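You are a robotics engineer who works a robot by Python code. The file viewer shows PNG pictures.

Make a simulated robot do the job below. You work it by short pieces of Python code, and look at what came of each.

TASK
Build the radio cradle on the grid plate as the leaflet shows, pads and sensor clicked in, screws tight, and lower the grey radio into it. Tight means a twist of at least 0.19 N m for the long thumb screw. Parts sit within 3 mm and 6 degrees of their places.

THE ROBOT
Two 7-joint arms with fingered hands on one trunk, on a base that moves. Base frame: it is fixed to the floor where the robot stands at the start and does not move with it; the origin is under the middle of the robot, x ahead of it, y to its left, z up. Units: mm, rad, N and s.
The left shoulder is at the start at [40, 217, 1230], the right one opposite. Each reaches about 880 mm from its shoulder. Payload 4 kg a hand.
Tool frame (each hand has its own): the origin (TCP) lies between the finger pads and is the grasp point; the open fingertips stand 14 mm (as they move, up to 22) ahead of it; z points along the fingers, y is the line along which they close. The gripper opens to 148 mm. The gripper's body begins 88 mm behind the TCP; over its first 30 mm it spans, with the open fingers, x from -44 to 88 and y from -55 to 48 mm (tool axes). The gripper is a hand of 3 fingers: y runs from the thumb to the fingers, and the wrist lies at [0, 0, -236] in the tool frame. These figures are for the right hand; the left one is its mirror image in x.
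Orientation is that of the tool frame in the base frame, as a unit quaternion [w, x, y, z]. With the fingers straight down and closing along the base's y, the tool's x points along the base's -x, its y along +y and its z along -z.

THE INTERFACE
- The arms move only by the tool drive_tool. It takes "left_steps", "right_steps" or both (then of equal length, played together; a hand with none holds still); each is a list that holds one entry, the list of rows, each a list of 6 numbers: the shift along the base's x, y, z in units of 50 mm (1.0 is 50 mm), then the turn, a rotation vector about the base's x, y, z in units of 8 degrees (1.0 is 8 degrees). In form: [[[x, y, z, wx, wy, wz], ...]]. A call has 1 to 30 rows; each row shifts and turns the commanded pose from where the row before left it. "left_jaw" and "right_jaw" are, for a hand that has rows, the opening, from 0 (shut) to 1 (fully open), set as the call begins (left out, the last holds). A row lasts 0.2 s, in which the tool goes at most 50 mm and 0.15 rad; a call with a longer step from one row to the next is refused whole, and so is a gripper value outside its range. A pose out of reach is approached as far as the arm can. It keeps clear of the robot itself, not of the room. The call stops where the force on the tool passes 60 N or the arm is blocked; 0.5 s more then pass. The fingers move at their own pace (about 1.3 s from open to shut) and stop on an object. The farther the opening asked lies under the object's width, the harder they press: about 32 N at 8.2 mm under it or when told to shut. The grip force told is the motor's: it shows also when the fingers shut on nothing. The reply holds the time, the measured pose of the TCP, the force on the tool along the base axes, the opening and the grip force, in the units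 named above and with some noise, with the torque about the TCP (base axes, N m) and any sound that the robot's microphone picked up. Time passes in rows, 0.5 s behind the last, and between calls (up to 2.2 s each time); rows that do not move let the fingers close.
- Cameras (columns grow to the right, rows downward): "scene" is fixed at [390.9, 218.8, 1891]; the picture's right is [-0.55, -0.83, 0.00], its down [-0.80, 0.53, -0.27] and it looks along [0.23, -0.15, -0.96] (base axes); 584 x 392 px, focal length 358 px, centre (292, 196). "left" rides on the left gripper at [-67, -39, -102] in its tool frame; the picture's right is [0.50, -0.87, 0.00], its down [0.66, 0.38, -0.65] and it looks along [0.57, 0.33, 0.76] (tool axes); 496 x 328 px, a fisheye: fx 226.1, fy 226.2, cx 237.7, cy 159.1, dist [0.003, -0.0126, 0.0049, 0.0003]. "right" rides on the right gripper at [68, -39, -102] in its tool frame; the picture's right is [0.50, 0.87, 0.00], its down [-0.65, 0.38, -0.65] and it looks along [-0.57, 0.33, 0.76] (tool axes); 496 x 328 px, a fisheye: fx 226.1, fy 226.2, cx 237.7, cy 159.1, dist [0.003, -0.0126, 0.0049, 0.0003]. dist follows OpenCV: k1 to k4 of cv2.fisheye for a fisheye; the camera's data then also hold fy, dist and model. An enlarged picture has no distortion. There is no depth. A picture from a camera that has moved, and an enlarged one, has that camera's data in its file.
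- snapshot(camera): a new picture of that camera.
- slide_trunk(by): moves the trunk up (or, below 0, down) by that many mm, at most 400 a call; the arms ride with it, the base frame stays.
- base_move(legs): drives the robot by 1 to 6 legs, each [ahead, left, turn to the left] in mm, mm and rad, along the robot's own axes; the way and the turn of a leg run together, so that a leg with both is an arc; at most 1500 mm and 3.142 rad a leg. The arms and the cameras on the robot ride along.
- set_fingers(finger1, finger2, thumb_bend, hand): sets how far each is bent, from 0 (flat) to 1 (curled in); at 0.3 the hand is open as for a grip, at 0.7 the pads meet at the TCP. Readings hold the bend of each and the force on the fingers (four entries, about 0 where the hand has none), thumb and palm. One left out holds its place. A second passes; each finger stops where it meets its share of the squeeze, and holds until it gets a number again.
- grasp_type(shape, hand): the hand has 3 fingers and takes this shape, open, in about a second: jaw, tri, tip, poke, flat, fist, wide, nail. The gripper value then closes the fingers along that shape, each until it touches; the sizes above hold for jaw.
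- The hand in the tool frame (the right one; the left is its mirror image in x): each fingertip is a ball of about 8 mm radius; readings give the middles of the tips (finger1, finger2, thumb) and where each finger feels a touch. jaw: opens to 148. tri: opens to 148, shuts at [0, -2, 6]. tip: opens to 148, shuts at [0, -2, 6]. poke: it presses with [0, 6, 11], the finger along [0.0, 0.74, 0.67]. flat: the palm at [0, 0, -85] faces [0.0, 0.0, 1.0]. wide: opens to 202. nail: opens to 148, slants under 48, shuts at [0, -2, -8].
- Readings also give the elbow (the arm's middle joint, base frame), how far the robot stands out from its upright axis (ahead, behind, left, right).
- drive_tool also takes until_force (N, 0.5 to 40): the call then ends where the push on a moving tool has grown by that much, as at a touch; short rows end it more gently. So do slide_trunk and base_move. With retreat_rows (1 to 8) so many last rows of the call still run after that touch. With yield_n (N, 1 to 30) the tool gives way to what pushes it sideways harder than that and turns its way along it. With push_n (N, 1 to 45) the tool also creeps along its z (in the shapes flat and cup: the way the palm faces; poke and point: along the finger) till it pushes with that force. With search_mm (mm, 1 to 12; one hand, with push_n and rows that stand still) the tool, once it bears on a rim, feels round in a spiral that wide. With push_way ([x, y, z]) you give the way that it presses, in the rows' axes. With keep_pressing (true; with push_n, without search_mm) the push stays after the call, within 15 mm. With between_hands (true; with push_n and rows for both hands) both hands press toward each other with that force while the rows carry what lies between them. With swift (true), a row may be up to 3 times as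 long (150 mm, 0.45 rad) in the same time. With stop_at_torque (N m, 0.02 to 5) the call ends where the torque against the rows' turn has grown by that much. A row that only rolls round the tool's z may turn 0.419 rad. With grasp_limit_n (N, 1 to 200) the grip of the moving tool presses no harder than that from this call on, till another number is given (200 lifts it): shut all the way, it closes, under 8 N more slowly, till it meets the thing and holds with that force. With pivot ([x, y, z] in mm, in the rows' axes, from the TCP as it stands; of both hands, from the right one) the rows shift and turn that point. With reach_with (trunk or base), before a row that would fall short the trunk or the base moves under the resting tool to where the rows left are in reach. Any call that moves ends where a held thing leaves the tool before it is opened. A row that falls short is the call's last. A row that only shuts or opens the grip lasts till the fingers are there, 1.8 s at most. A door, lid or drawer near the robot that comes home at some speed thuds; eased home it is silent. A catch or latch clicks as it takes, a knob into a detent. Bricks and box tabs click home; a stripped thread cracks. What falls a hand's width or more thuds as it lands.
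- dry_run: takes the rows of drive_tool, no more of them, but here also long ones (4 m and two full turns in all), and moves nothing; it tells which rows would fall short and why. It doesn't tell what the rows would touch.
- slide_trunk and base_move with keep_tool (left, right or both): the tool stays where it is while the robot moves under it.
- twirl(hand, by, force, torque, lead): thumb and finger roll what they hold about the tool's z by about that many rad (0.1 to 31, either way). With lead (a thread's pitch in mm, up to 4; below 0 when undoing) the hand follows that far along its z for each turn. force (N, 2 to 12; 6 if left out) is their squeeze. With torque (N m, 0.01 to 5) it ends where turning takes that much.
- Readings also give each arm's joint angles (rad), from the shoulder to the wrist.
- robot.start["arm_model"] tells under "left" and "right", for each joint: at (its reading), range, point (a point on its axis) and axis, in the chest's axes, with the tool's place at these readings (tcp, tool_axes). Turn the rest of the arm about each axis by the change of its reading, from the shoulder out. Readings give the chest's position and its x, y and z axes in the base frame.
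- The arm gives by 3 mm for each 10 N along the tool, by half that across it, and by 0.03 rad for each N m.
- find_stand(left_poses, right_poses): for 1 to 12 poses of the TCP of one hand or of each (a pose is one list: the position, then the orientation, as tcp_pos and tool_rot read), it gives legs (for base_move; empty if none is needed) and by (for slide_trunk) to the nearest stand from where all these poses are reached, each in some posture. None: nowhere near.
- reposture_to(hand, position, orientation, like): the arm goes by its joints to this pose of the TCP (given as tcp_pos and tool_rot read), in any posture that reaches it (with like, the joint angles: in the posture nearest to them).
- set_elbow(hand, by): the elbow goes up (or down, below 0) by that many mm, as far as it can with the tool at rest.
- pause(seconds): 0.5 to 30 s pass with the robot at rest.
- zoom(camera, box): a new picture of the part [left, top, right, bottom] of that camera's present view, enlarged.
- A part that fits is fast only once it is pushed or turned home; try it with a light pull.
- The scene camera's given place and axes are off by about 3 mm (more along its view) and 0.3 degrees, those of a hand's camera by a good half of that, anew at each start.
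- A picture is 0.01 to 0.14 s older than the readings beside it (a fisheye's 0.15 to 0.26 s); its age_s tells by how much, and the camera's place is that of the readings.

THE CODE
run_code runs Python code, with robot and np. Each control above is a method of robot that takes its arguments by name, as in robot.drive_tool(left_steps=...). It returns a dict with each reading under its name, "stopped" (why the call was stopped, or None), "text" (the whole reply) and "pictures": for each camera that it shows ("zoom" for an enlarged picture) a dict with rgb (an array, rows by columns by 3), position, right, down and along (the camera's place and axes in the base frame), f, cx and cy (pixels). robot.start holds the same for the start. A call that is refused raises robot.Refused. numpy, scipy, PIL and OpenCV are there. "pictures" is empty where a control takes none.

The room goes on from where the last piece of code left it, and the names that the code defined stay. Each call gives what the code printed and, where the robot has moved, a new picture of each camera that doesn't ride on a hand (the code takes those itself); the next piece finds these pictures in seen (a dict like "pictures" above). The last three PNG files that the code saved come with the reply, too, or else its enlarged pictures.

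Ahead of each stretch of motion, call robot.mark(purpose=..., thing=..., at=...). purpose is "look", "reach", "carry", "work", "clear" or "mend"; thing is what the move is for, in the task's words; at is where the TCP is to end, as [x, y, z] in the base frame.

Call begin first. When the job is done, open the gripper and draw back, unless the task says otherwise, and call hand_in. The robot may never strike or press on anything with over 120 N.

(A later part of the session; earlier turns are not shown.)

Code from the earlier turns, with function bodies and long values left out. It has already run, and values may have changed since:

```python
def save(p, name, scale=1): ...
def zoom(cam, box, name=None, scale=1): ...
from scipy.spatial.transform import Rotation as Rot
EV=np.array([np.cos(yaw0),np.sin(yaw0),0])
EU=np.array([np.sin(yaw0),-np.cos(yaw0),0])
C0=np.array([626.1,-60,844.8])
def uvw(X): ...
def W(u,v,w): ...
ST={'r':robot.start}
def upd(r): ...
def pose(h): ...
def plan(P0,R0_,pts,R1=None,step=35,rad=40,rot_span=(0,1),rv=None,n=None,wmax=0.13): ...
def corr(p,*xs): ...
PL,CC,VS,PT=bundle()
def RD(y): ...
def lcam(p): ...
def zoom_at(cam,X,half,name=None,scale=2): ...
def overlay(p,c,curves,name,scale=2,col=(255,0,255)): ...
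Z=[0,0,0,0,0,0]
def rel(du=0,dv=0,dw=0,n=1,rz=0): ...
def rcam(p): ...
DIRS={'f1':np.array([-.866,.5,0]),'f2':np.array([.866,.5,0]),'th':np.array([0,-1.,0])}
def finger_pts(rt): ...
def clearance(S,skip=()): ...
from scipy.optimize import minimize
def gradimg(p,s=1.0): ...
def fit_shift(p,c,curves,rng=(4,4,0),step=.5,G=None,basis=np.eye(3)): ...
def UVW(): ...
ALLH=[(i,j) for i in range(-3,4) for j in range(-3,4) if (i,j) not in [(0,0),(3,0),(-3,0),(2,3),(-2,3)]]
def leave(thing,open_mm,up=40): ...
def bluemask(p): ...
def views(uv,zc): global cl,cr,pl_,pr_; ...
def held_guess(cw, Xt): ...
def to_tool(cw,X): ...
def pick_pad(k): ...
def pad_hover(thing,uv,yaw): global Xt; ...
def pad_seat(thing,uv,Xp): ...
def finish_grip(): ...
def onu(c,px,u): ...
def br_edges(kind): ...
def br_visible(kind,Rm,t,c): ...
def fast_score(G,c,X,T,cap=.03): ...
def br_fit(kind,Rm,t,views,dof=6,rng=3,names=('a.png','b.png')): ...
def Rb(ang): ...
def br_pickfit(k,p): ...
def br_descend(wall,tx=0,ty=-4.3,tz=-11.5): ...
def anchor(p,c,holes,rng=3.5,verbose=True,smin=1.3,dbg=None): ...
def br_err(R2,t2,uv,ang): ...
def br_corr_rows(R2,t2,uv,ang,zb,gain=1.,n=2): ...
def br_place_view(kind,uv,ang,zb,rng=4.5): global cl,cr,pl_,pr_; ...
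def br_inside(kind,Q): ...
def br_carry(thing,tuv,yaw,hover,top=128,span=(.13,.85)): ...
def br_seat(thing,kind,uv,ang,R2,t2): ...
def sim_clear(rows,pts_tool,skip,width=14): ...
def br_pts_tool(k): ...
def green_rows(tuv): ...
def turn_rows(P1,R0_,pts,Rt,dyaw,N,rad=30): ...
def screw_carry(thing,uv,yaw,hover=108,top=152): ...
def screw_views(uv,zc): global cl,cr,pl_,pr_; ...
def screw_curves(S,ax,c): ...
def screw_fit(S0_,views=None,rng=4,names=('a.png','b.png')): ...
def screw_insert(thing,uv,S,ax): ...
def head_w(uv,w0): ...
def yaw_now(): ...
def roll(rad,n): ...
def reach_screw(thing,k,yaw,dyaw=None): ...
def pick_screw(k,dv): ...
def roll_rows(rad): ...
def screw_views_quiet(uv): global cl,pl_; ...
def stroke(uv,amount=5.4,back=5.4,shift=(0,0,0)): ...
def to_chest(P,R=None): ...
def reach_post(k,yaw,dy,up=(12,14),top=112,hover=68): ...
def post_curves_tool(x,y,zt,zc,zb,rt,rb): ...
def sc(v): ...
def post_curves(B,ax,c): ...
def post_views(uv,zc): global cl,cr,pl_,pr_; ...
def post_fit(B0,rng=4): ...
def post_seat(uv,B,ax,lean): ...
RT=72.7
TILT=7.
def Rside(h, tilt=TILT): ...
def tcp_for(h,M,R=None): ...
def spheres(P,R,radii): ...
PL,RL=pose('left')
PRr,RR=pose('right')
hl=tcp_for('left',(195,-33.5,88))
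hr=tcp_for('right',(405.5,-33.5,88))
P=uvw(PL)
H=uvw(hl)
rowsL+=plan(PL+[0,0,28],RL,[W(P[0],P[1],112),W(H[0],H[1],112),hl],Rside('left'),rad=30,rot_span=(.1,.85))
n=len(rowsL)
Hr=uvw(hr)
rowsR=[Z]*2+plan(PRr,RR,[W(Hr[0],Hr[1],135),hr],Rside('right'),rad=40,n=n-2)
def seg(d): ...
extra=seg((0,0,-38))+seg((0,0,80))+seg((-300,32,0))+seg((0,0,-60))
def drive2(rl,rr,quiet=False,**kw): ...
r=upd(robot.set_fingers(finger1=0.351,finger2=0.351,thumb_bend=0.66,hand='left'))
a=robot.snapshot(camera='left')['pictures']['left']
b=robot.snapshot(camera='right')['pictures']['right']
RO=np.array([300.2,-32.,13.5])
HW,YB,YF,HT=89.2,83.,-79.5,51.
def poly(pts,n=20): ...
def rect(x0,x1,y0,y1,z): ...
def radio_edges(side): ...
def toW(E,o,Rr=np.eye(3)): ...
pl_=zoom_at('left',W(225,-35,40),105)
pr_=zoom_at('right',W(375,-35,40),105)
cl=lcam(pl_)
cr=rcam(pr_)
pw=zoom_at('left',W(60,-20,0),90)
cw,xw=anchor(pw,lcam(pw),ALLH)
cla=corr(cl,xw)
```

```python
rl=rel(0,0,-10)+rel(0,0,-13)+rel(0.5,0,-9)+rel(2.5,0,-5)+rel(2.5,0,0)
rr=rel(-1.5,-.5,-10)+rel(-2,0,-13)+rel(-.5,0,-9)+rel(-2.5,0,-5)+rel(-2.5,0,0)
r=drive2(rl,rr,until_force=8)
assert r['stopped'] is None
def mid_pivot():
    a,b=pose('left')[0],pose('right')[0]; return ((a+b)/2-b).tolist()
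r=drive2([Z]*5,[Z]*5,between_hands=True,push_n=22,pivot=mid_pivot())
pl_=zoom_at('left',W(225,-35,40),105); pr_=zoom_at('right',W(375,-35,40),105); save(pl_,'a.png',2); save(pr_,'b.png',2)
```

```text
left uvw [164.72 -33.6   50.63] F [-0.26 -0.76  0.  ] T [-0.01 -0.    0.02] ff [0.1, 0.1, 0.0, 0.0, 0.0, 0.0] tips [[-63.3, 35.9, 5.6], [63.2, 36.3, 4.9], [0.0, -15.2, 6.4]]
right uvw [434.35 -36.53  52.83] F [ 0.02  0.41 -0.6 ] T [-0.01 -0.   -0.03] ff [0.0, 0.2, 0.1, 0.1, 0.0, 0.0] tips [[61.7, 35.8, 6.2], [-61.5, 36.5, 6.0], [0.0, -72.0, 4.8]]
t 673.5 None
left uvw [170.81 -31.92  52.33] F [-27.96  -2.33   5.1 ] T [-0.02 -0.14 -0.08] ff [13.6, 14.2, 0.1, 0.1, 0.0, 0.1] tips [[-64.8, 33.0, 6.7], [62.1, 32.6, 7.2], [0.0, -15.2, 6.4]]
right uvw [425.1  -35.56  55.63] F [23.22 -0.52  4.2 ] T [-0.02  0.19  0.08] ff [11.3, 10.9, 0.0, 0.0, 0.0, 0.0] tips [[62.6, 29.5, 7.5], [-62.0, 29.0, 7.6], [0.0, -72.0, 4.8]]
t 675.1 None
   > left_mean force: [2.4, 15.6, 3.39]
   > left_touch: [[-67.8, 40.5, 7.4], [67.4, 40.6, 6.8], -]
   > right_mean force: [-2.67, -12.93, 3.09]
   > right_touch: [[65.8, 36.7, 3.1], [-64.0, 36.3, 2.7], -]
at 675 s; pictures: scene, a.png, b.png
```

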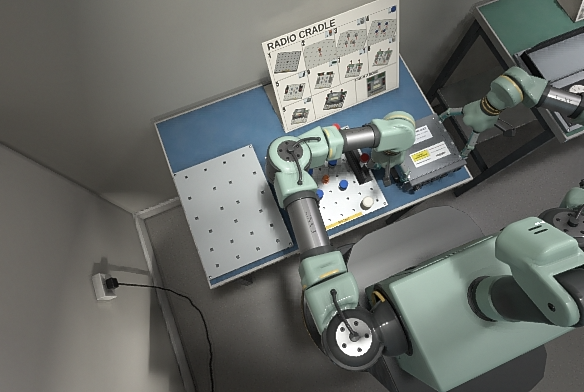

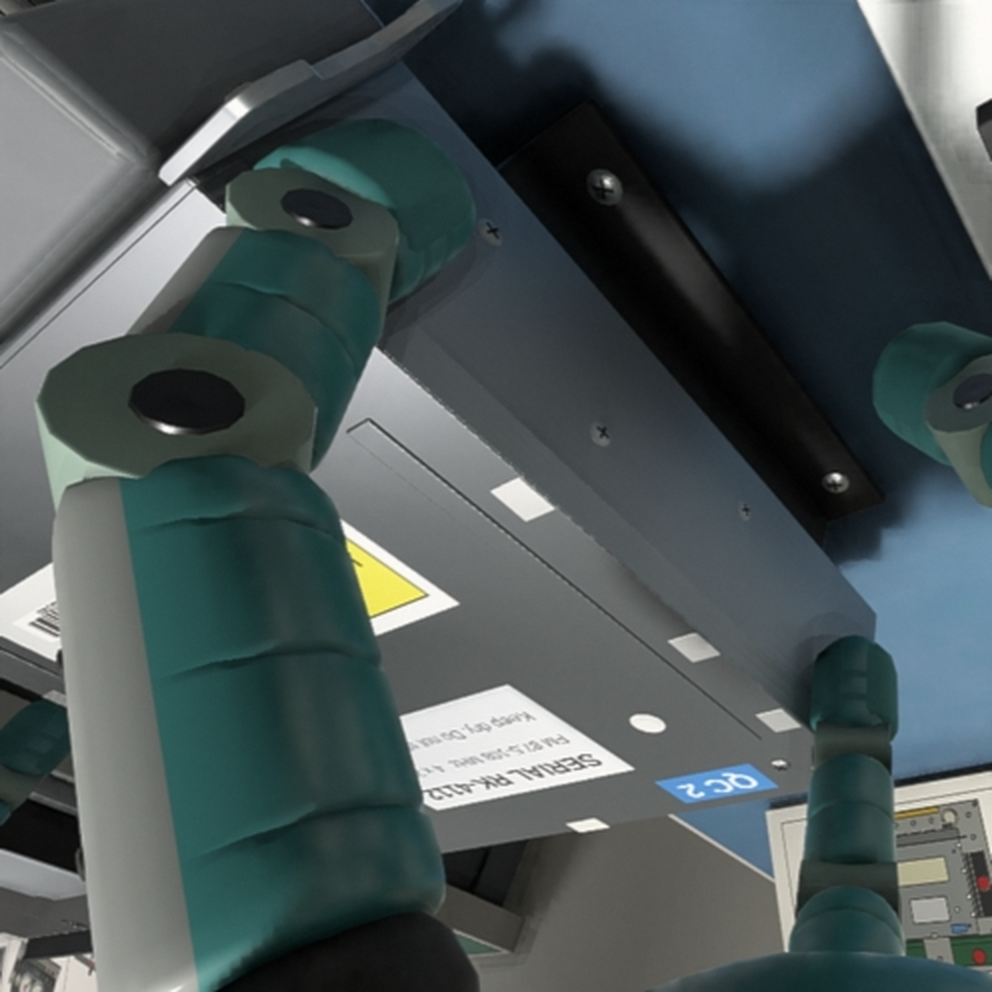

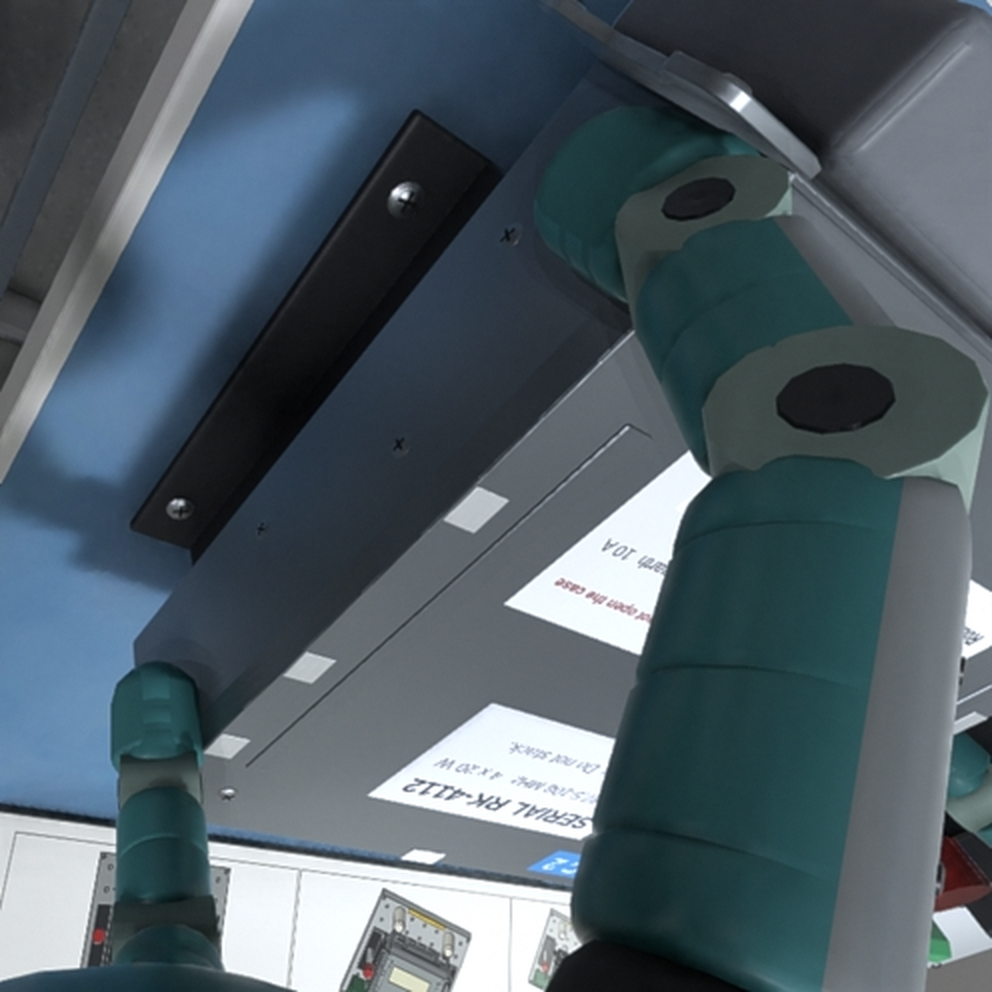

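```python
def radio_fit(h,p,c,o0,side,rng=3,name=None):
    # 6-dof fit of the radio in one picture
    G=[gradimg(p,2.5),gradimg(p,1.)]; E0=radio_edges(side); X=np.vstack(E0); T=np.vstack([np.gradient(e,axis=0) for e in E0])*.1
    def geo(x): Rr=Rot.from_rotvec(np.radians(x[3:])).as_matrix(); return Rr,o0+x[:3]
    def sc(x,lv):
        Rr,o=geo(x); return fast_score(G[lv],c,C0+(X@Rr.T+o)@UVW(),T@Rr.T@UVW())
    g=np.arange(-rng,rng+.1,1.5)
    cands=sorted((-sc(np.array([a,b,z,0,0,0]),0),(a,b,z,0,0,0)) for a in g for b in g for z in g)[:5]; res=[]
    for _,x in cands:
        x=np.array(x,float)
        for lv,st_ in((0,1.),(1,.4)):
            s=minimize(lambda y:-sc(y,lv),x,method='Nelder-Mead',options=dict(xatol=.03,fatol=1e-4,maxfev=600,initial_simplex=np.vstack([x,x+st_*np.diag([1,1,1,.5,.5,.5])]))); x=s.x
        res.append((s.fun,tuple(x)))
    fun,x=min(res); x=np.array(x); Rr,o=geo(x)
    if name: overlay(p,c,toW(E0,o,Rr),name)
    P,R=pose(h); tips=[(Rr.T@(uvw(P+R@np.array(t))-o)).round(1) for t in ST['r'][h+'_fingertips'][:2]]
    print(h,'radio origin',o.round(1),'rot deg',x[3:].round(2),'score',round(-fun,2),'tips on radio',tips); return o,x[3:]
def look2(o0,rng=3):
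    global pl_,pr_
    pl_=zoom_at('left',W(*(o0+[-75,-3,26])),105); pr_=zoom_at('right',W(*(o0+[75,-3,26])),105)
    return radio_fit('left',pl_,lcam(pl_),o0,-1,rng,'a.png'),radio_fit('right',pr_,rcam(pr_),o0,1,rng,'b.png')
look2(RO)
robot.mark(purpose='carry',thing='grey radio',at=tcp_for('left',(-95,-1.5,71)).tolist())
rows=rel(0,0,2)+rel(0,0,4)+rel(0,0,5)+rel(0,0,3)+[Z]*2
r=drive2(rows,rows,between_hands=True,push_n=24,pivot=mid_pivot())
look2(RO+[0,0,10],4.5)
```

```text
left radio origin [300.5 -31.8  13.9] rot deg [ 0.37 -0.57 -0.11] score 1.91 tips on radio [array([-96. , -65. ,  36.4]), array([-95.8,  61.9,  35.9])]
right radio origin [300.7 -30.4  14.3] rot deg [ 0.28  0.62 -0.1 ] score 1.85 tips on radio [array([ 93.6, -67.3,  38.9]), array([94.4, 57.3, 38.1])]
left uvw [167.21 -31.19  60.53] F [-28.17   1.39  -6.1 ] T [-0.02  0.25  0.04] ff [14.5, 14.0, 0.1, 0.0, 0.0, 0.1] tips [[-62.1, 32.1, 6.8], [63.4, 32.8, 7.2], [0.0, -15.2, 6.4]]
right uvw [429.86 -35.46  63.73] F [27.67  0.14 -5.6 ] T [ 0.13 -0.26 -0.02] ff [14.1, 14.2, 0.1, 0.0, 0.0, 0.1] tips [[62.3, 36.6, 6.4], [-62.0, 36.4, 6.1], [0.1, -72.5, 5.5]]
t 676.8 None
   > left_mean force: [5.74, 26.91, -6.16]
   > left_touch: [[-65.6, 39.6, 4.0], [67.0, 40.9, 5.1], -]
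   > right_mean force: [-5.78, -26.69, -5.22]
   > right_touch: [[66.4, 43.2, 5.7], [-67.0, 44.1, 5.8], -]
left radio origin [298.5 -30.2  23.6] rot deg [ 0.72 -1.55 -0.25] score 2.0 tips on radio [array([-97.6, -63.1,  36.4]), array([-97.2,  62.4,  35.1])]
right radio origin [298.1 -29.   23.4] rot deg [ 0.9  -0.56 -0.68] score 1.87 tips on radio [array([ 95.1, -66.6,  37.8]), array([95.4, 57.7, 36.1])]
at 677 s; pictures: scene, a.png, b.png
```

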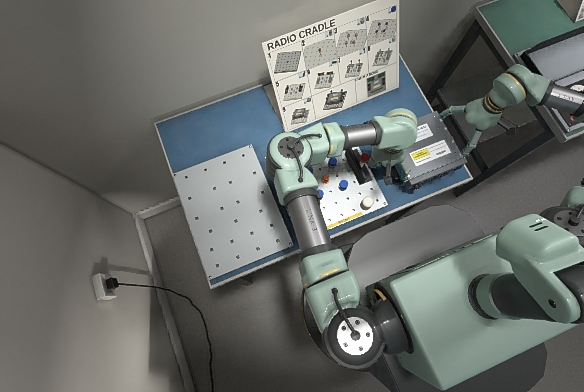

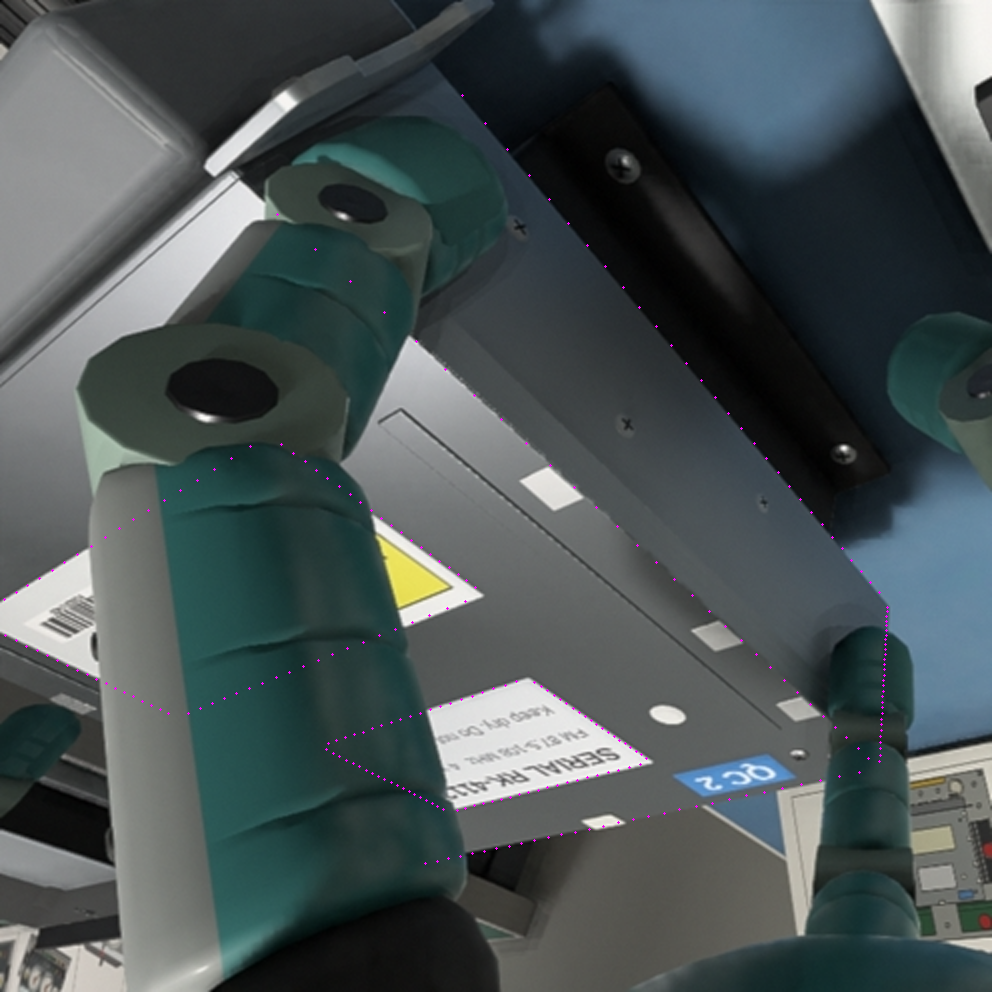

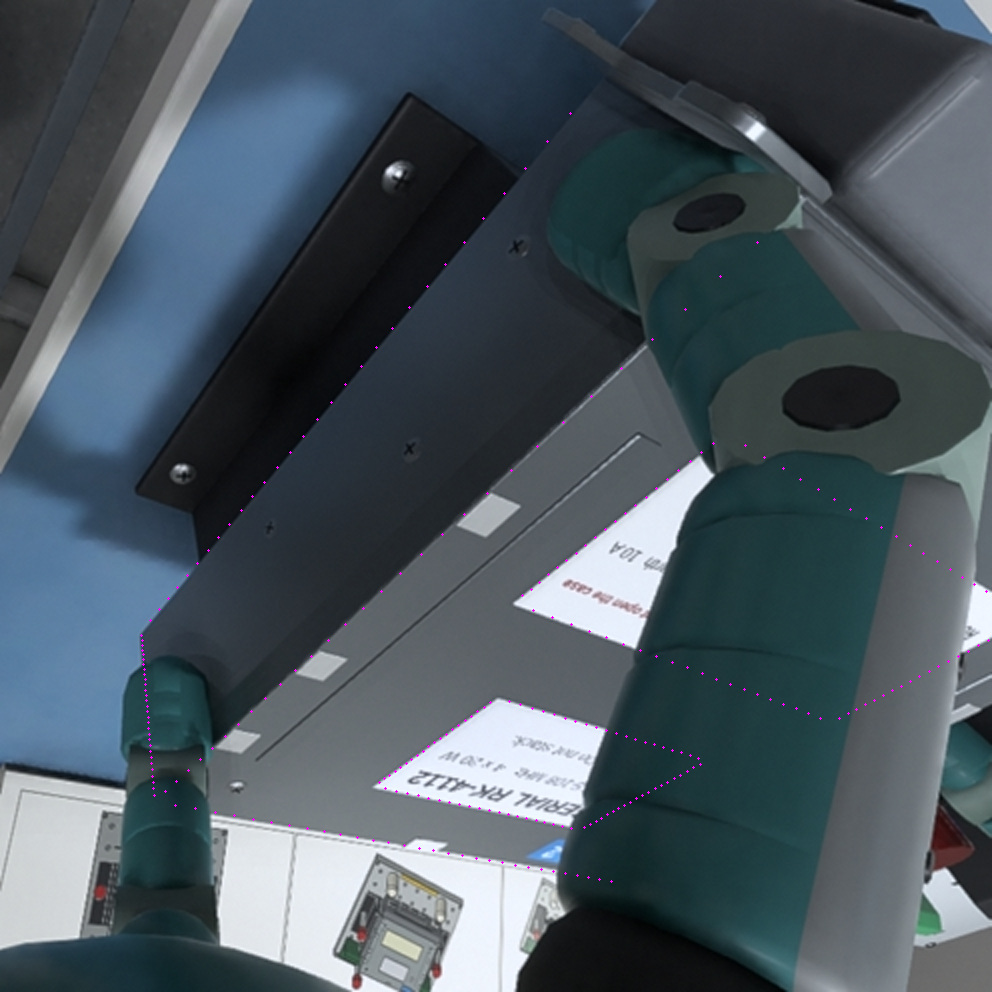

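```python
o=np.array([298.3,-29.6,23.5])
rows=plan(W(*o),np.eye(3),[W(o[0],o[1],100),W(0,0,100),W(0,0,72)],rv=np.radians(-.5*EU+1.0*EV+np.array([0,0,.35])),rad=25,step=28)
# check the left hand and the radio's lower edges against the cradle along the way
P,R=pose('left'); oo=o.copy(); worst=[(1e9,),(1e9,)]
edge=np.array([[x,y,0,0] for x in np.linspace(-107,107,30) for y in np.linspace(-112,83,30) if abs(x)<=90 or -84<y<-77])
for row in rows:
    for _ in range(4):
        d=np.array(row[:3])*12.5; P=P+d; oo=oo+UVW()@d
        worst[0]=min(worst[0],clearance(spheres(P,R,(RT,RT,15)))); worst[1]=min(worst[1],clearance(edge+np.r_[oo,0]))
print(len(rows),worst); assert min(w[0] for w in worst)>6
r=drive2(rows+[Z]*3,rows+[Z]*3,between_hands=True,push_n=24,pivot=mid_pivot())
look2(np.array([0,0,72.]),4.5)
```

```text
18 [(np.float64(7.5), 'scr2'), (np.float64(14.2), 'blk2')]
left uvw [ 48.55 -23.71 142.43] F [-1.    0.42  0.5 ] T [ 0.02 -0.02 -0.01] ff [0.0, 0.0, 0.1, 0.0, 0.0, 0.0] tips [[-63.4, 36.4, 6.6], [63.0, 36.6, 5.6], [-0.4, -16.2, 6.0]]
right uvw [316.19 -24.78 141.53] F [ 0.3   0.57 -1.  ] T [ 0.   -0.01  0.01] ff [0.0, 0.0, 0.1, 0.0, 0.1, 0.0] tips [[62.8, 36.9, 6.3], [-62.7, 37.9, 6.0], [0.1, -71.9, 5.8]]
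t 679.7 stopped in row 11 (left hand): the held thing left the tool; the commanded pose is now the measured one
   > the trunk leant on something, up to 16 N
   > stopped in row 11 (left hand): the held thing left the tool; the commanded pose is now the measured one
left radio origin [ -3.3 -13.9  61.5] rot deg [-0.66  4.59  0.55] score 1.43 tips on radio [array([ 82. , -74.7,  84.5]), array([82.2, 51.7, 86.7])]
right radio origin [-10.9 -45.4  74.9] rot deg [ 6.48 15.24 28.  ] score 1.0 tips on radio [array([ 210.3, -154.3,  144.9]), array([272.2, -45.2, 139.3])]
at 680 s; pictures: scene, a.png, b.png
```

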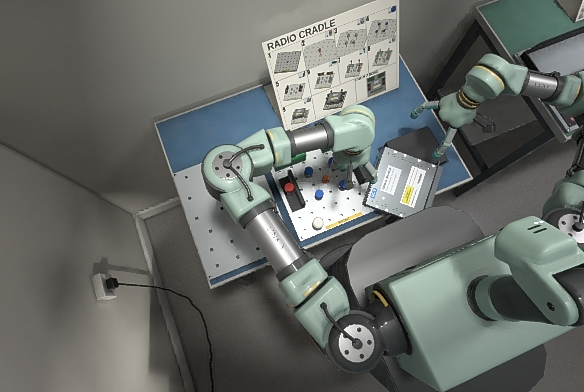

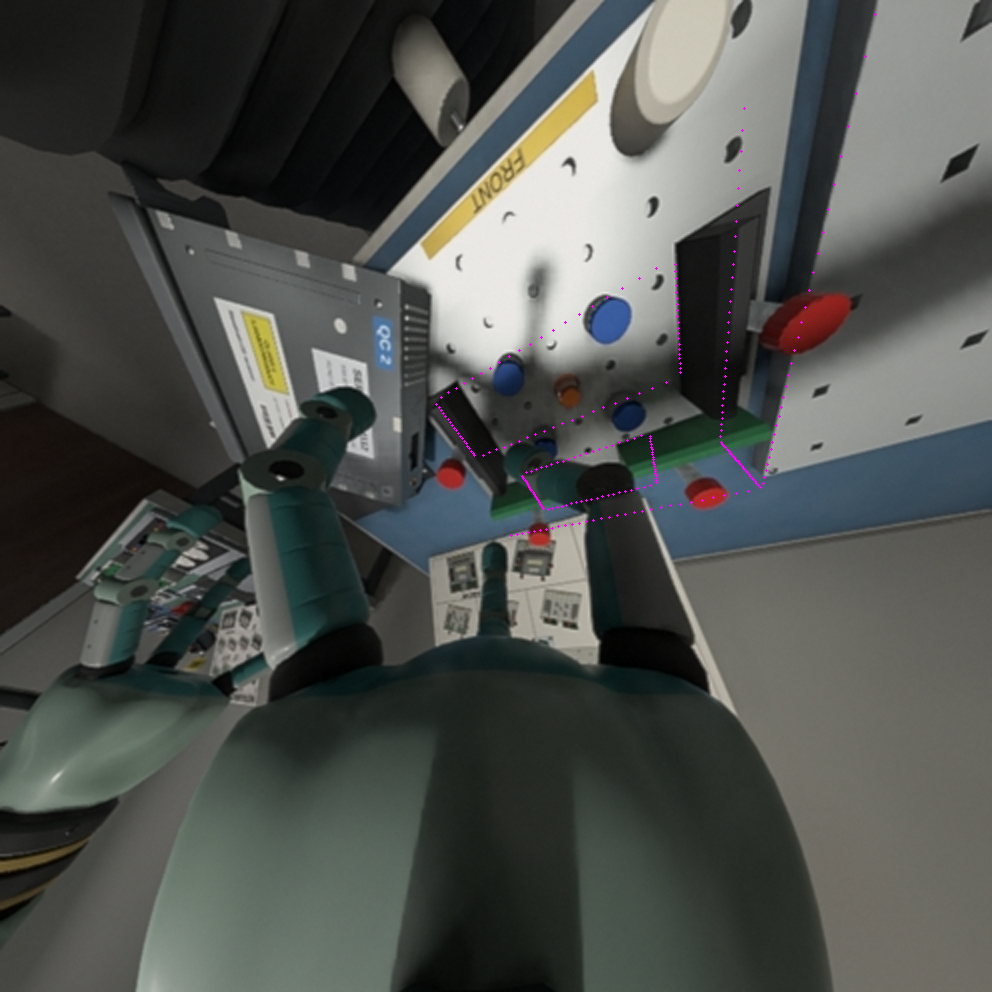

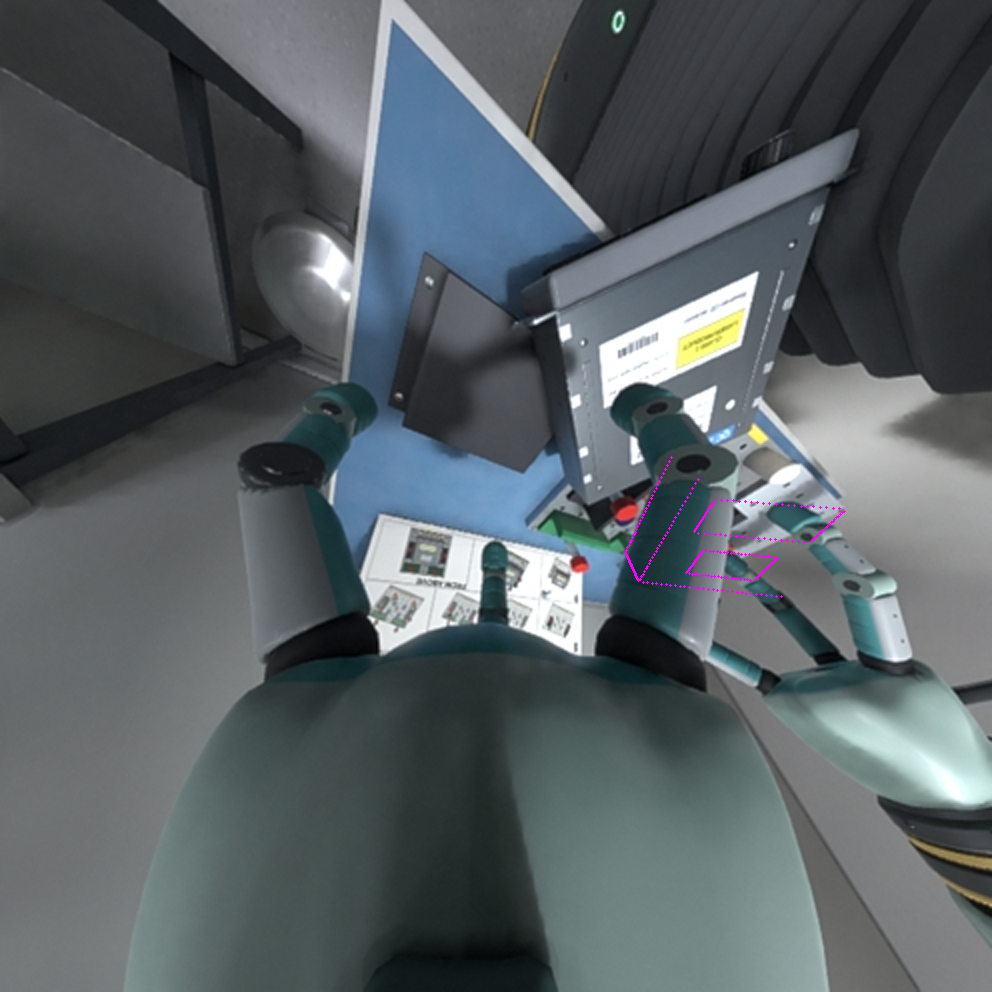

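```python
print(r['text'])
ps=zoom('scene',[330,120,480,260]); save(ps,'a.png',2)
a=robot.snapshot(camera='left')['pictures']['left']; save(a,'b.png',2)
b=robot.snapshot(camera='right')['pictures']['right']; save(b,'c.png',2)
```

```text
clock: 679.7
left_tcp_pos: [600.7, -102.9, 982.1]
left_tool_rot: [0.055, 0.994, -0.091, -0.006]
left_force: [0.6, 0.9, 0.5]
left_torque: [-0.02, -0.02, -0.01]
left_width: 66.7
left_gripper_force: 0.2
left_shape: fingers
left_bend: [0.35, 0.35, 0.66]
left_finger forces: [0.0, 0.0, 0.1, 0.0, 0.0, 0.0]
left_fingertips: [[-63.4, 36.4, 6.6], [63.0, 36.6, 5.6], [-0.4, -16.2, 6.0]]
left_joint angles: [1.651, 0.335, -1.712, 1.995, 2.047, -1.58, 0.559]
left_elbow: [646.0, 197.6, 1253.2]
right_tcp_pos: [549.0, -365.5, 981.2]
right_tool_rot: [0.002, 0.107, 0.992, 0.061]
right_force: [0.5, -0.4, -1.0]
right_torque: [-0.01, 0.0, 0.01]
right_width: 131.5
right_gripper_force: 0.3
right_shape: jaw
right_bend: [0.35, 0.35, 0.34]
right_finger forces: [0.0, 0.0, 0.1, 0.0, 0.1, 0.0]
right_fingertips: [[62.8, 36.9, 6.3], [-62.7, 37.9, 6.0], [0.1, -71.9, 5.8]]
right_joint angles: [1.264, 1.047, -1.223, 2.143, -2.243, 1.974, 2.018]
right_elbow: [341.2, -584.7, 1181.0]
left joints allow a turn about the tool's z of: [4.189, -3.316]
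right joints allow a turn about the tool's z of: [1.396, -5.236]
the trunk leant on something, up to 16 N
trunk travel left (down, up): [-402.0, 104.0]
robot x, y, heading: [202.3, -24.5, -0.188]
stands out: [485.0, 276.0, 367.0, 592.0]
chest position: [206.0, -32.6, 1230.2]
chest axes: [[0.9821, -0.1881, -0.0036], [0.1881, 0.9821, 0.001], [0.0033, -0.0017, 1.0]]
stopped in row 11 (left hand): the held thing left the tool; the commanded pose is now the measured one
at 680 s; pictures: a.png, b.png, c.png
```

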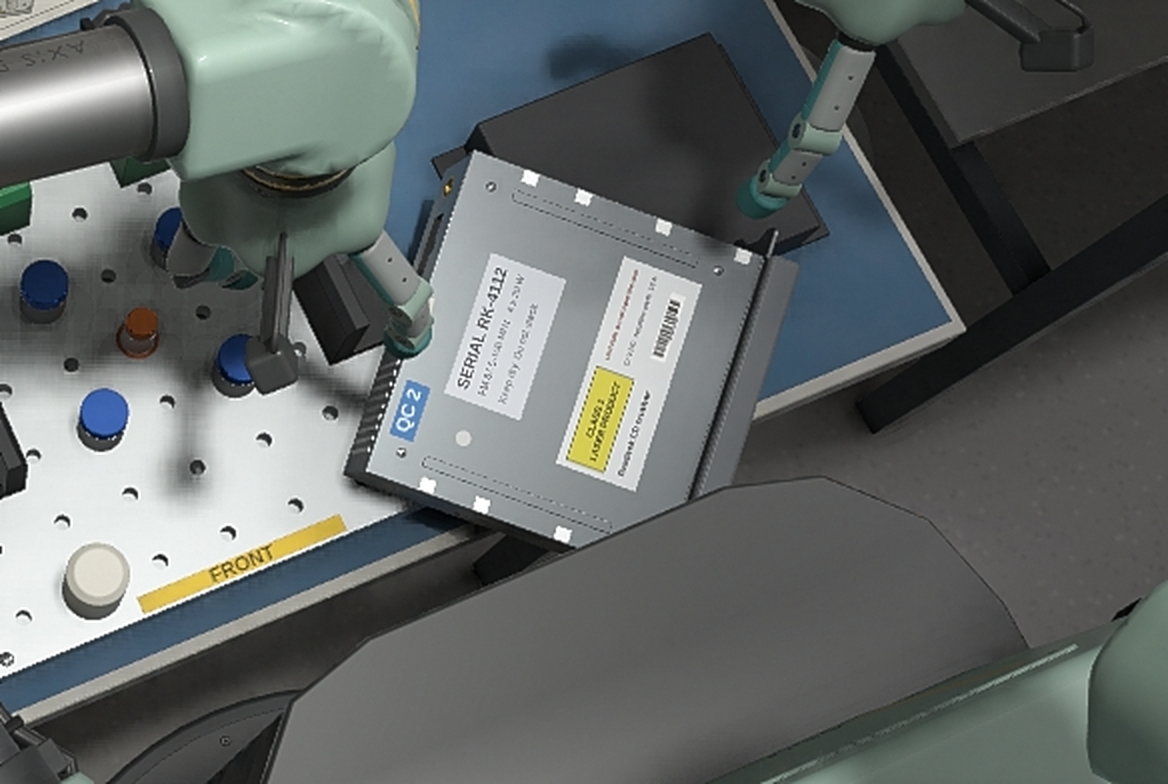

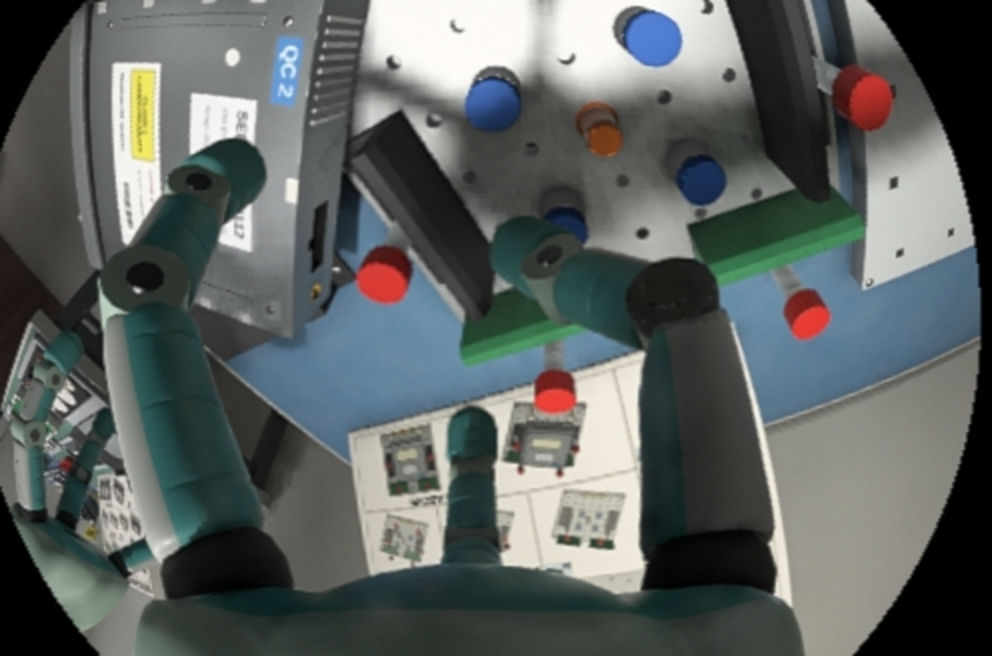

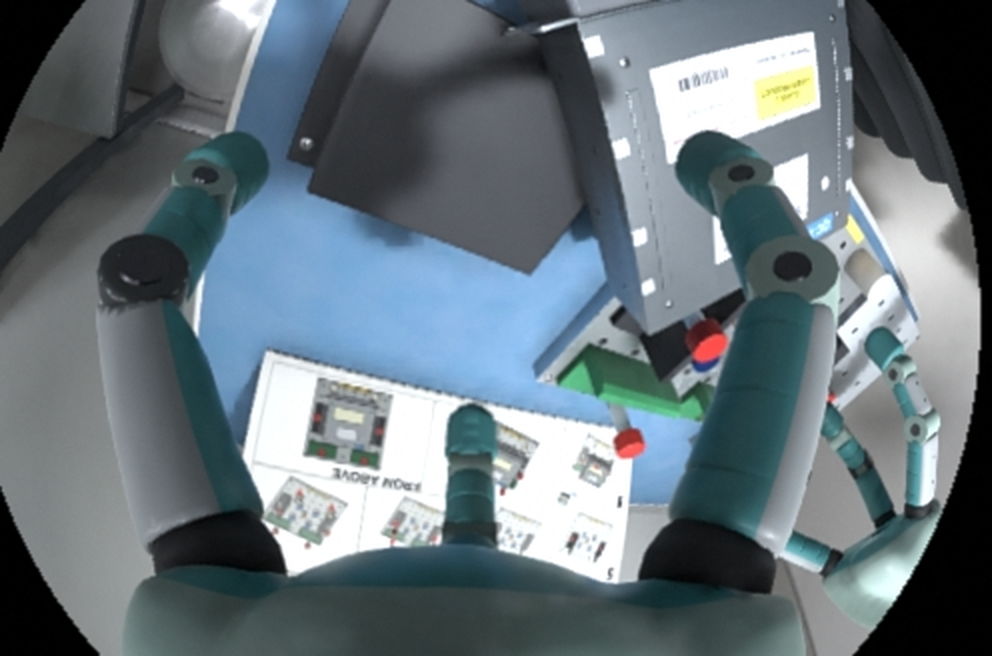

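```python
print(a['rgb'].shape)
pz=zoom('left',[150,0,400,120]); save(pz,'a.png',2)
pz2=zoom('left',[0,0,496,328]); save(pz2,'b.png',2)
pz3=zoom('right',[248,0,496,200]); save(pz3,'c.png',2)
print(pz['f'],pz2['f'],pz3['f'])
```

```text
(328, 496, 3)
302.7 115.7 115.7
at 680 s; pictures: a.png, b.png, c.png
```

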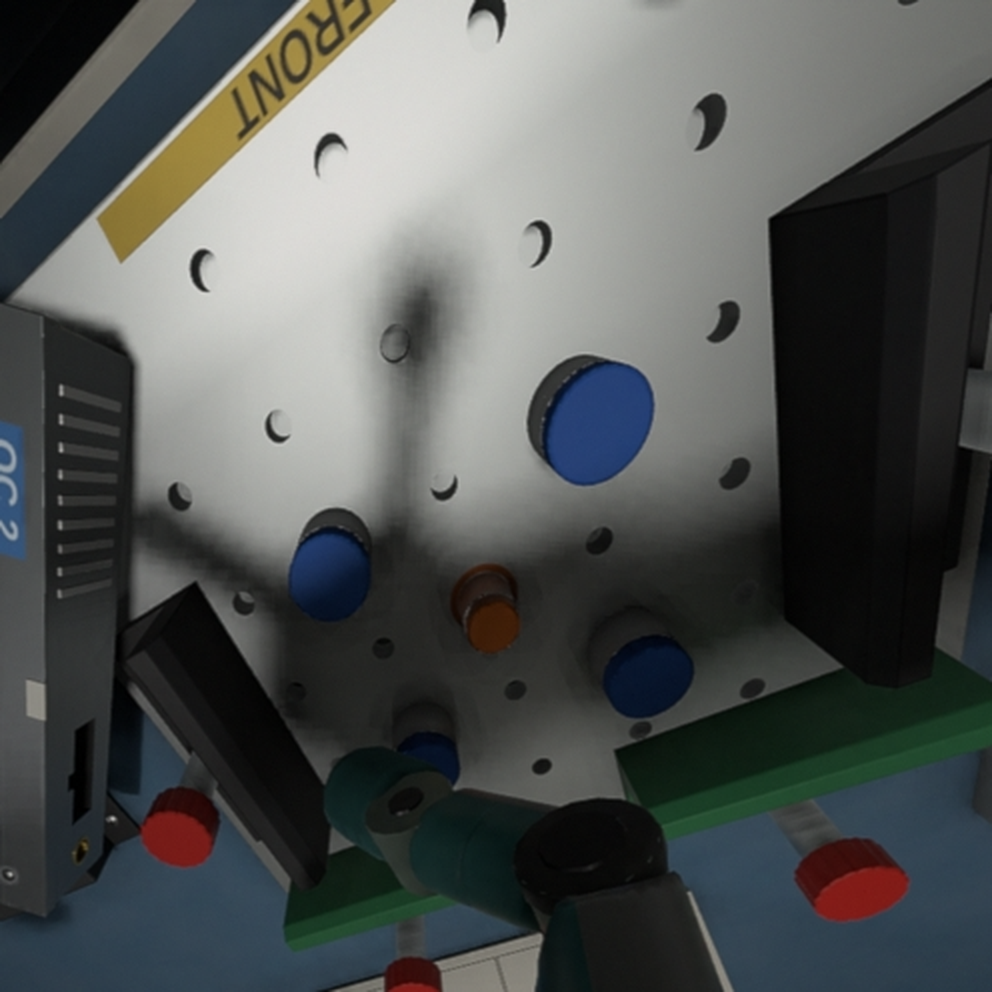

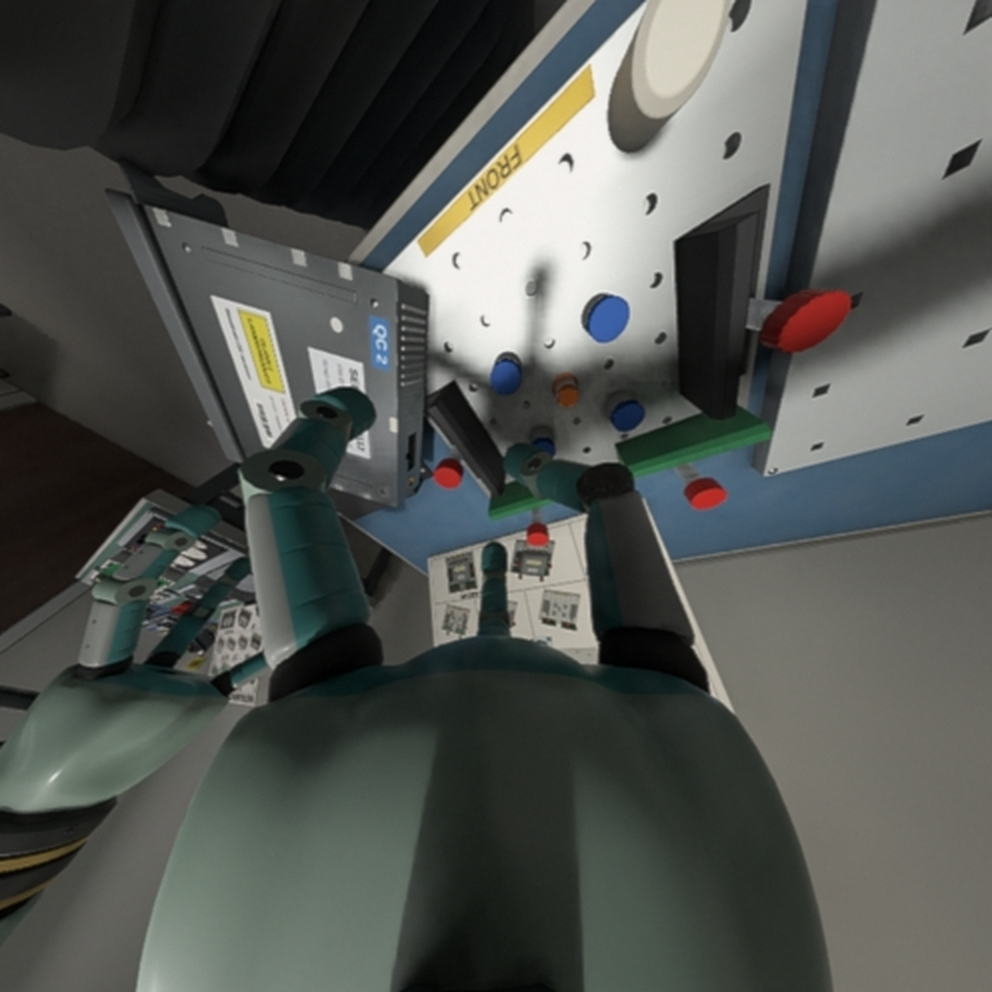

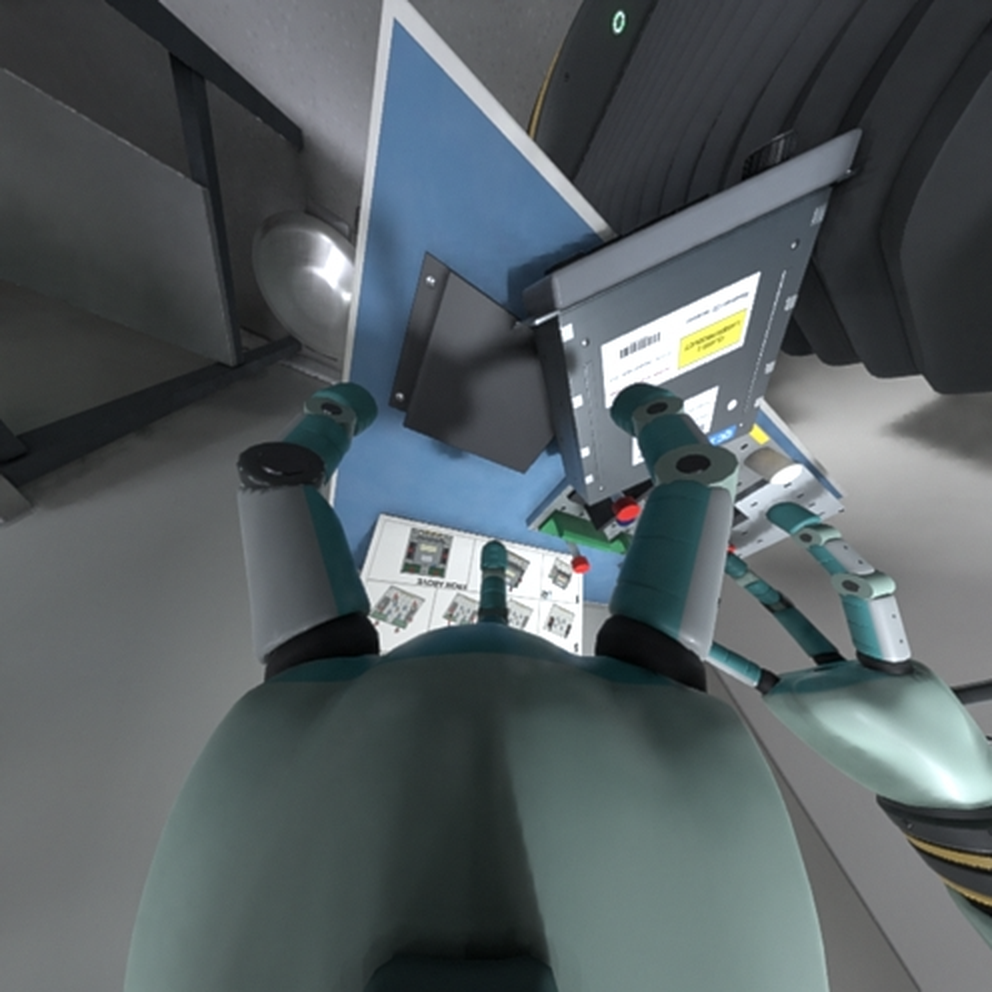

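```python
s0=robot.snapshot(camera='scene')['pictures']['scene']; save(s0,'a.png',2)
p1=zoom('scene',[180,200,420,392]); save(p1,'b.png',2)
p2=zoom('scene',[400,120,584,260]); save(p2,'c.png',2)
```

```text
at 680 s; pictures: a.png, b.png, c.png
```

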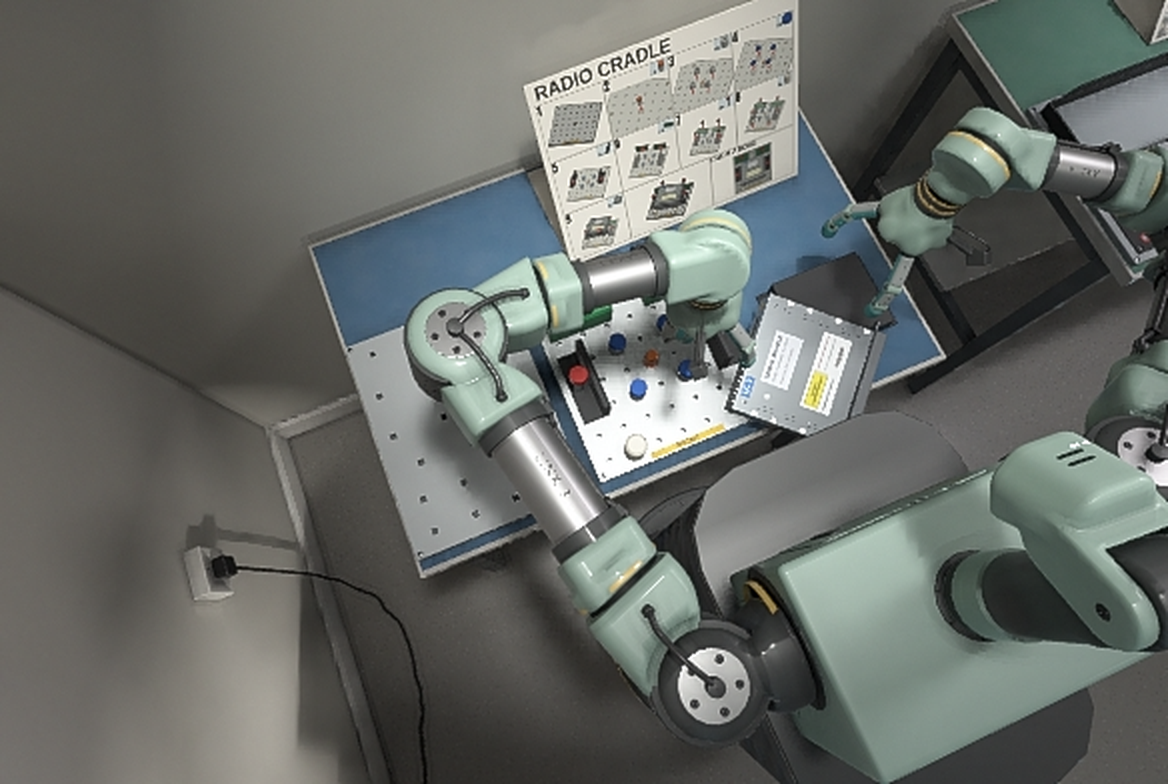

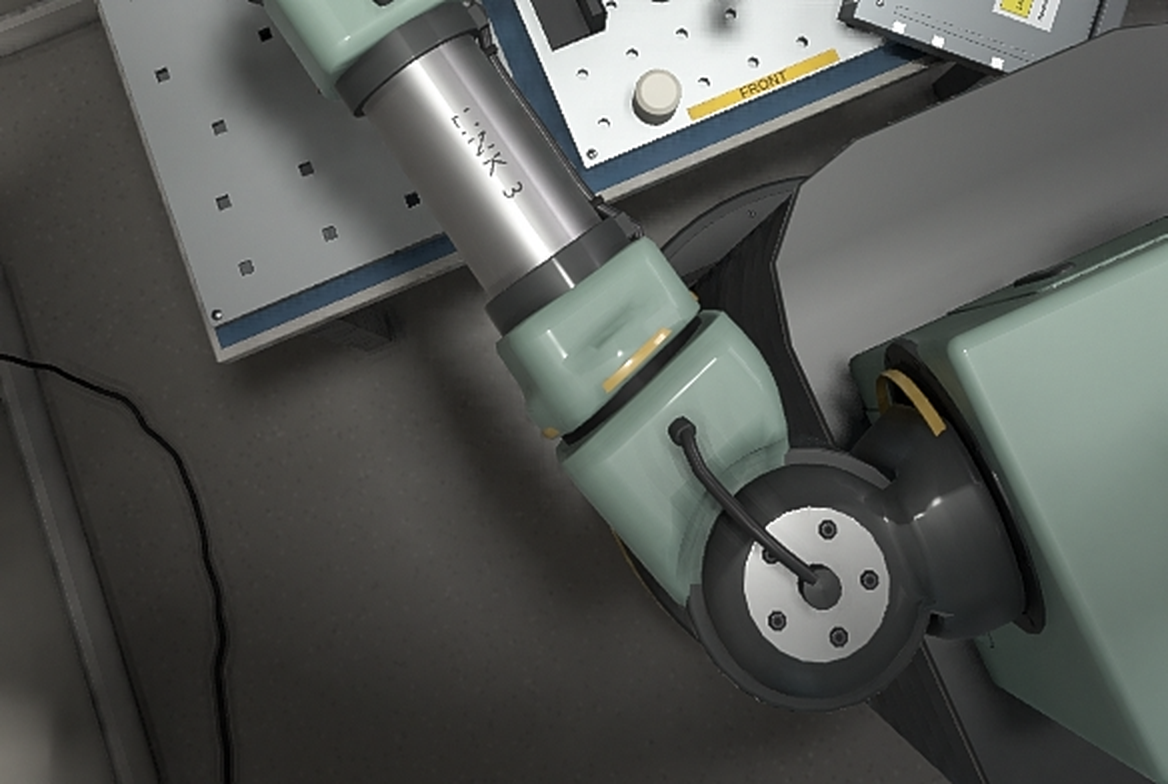

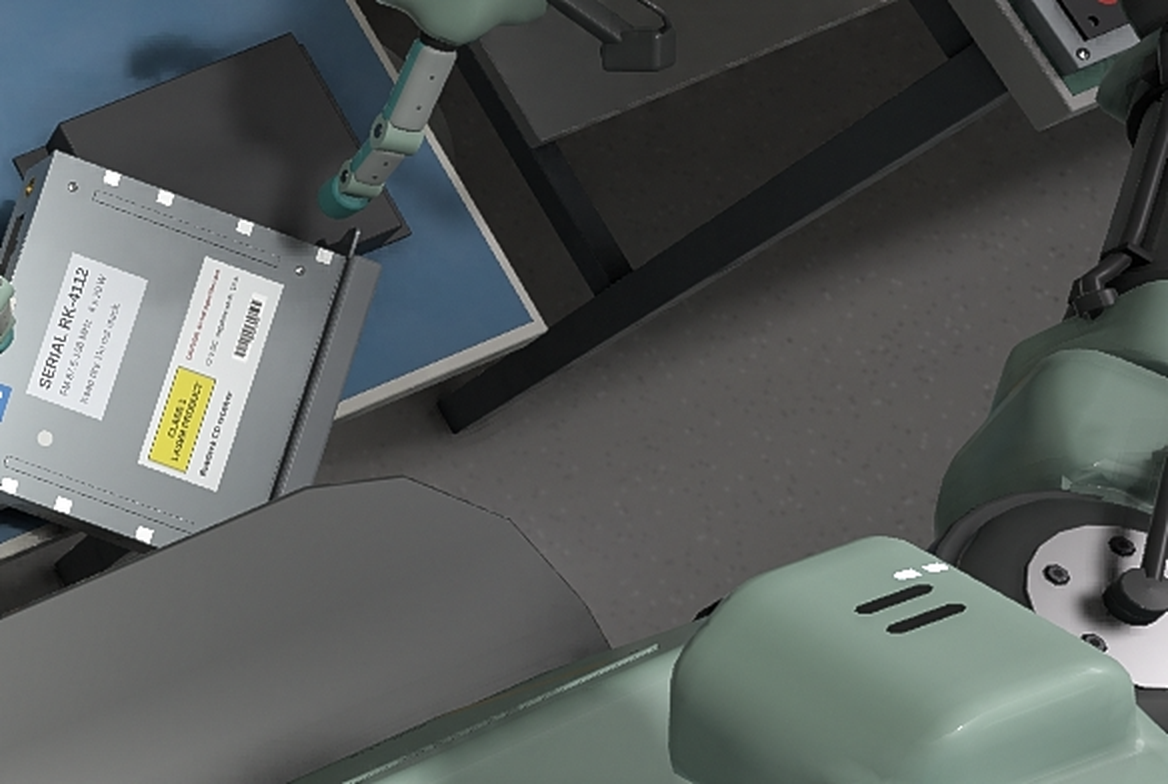

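```python
pw=zoom_at('scene',W(0,0,0),60); cw,xs=anchor(pw,corr(pw,CC['scene']),ALLH)
ps=zoom('scene',[355,135,465,235]); cS=corr(ps,CC['scene'],xs); save(ps,'a.png',2)
pw=zoom_at('left',W(0,-20,0),90); cw,xw=anchor(pw,lcam(pw),ALLH)
pl_=zoom('left',[40,0,200,160]); cl=corr(lcam(pl_),xw); save(pl_,'b.png',2)
pr_=zoom('right',[270,0,440,170]); cr=rcam(pr_); save(pr_,'c.png',2)
```

```text
anchor 24 / 44 cam shift uvw [-0.6  -0.21  0.2 ] rot [ 0.04 -0.01  0.05] med px 0.24562834097064012
 anchor 15 / 28 cam shift uvw [ 1.01  1.18 -0.15] rot [ 0.    0.   -0.11] med px 0.14452683347806783
at 680 s; pictures: a.png, b.png, c.png
```

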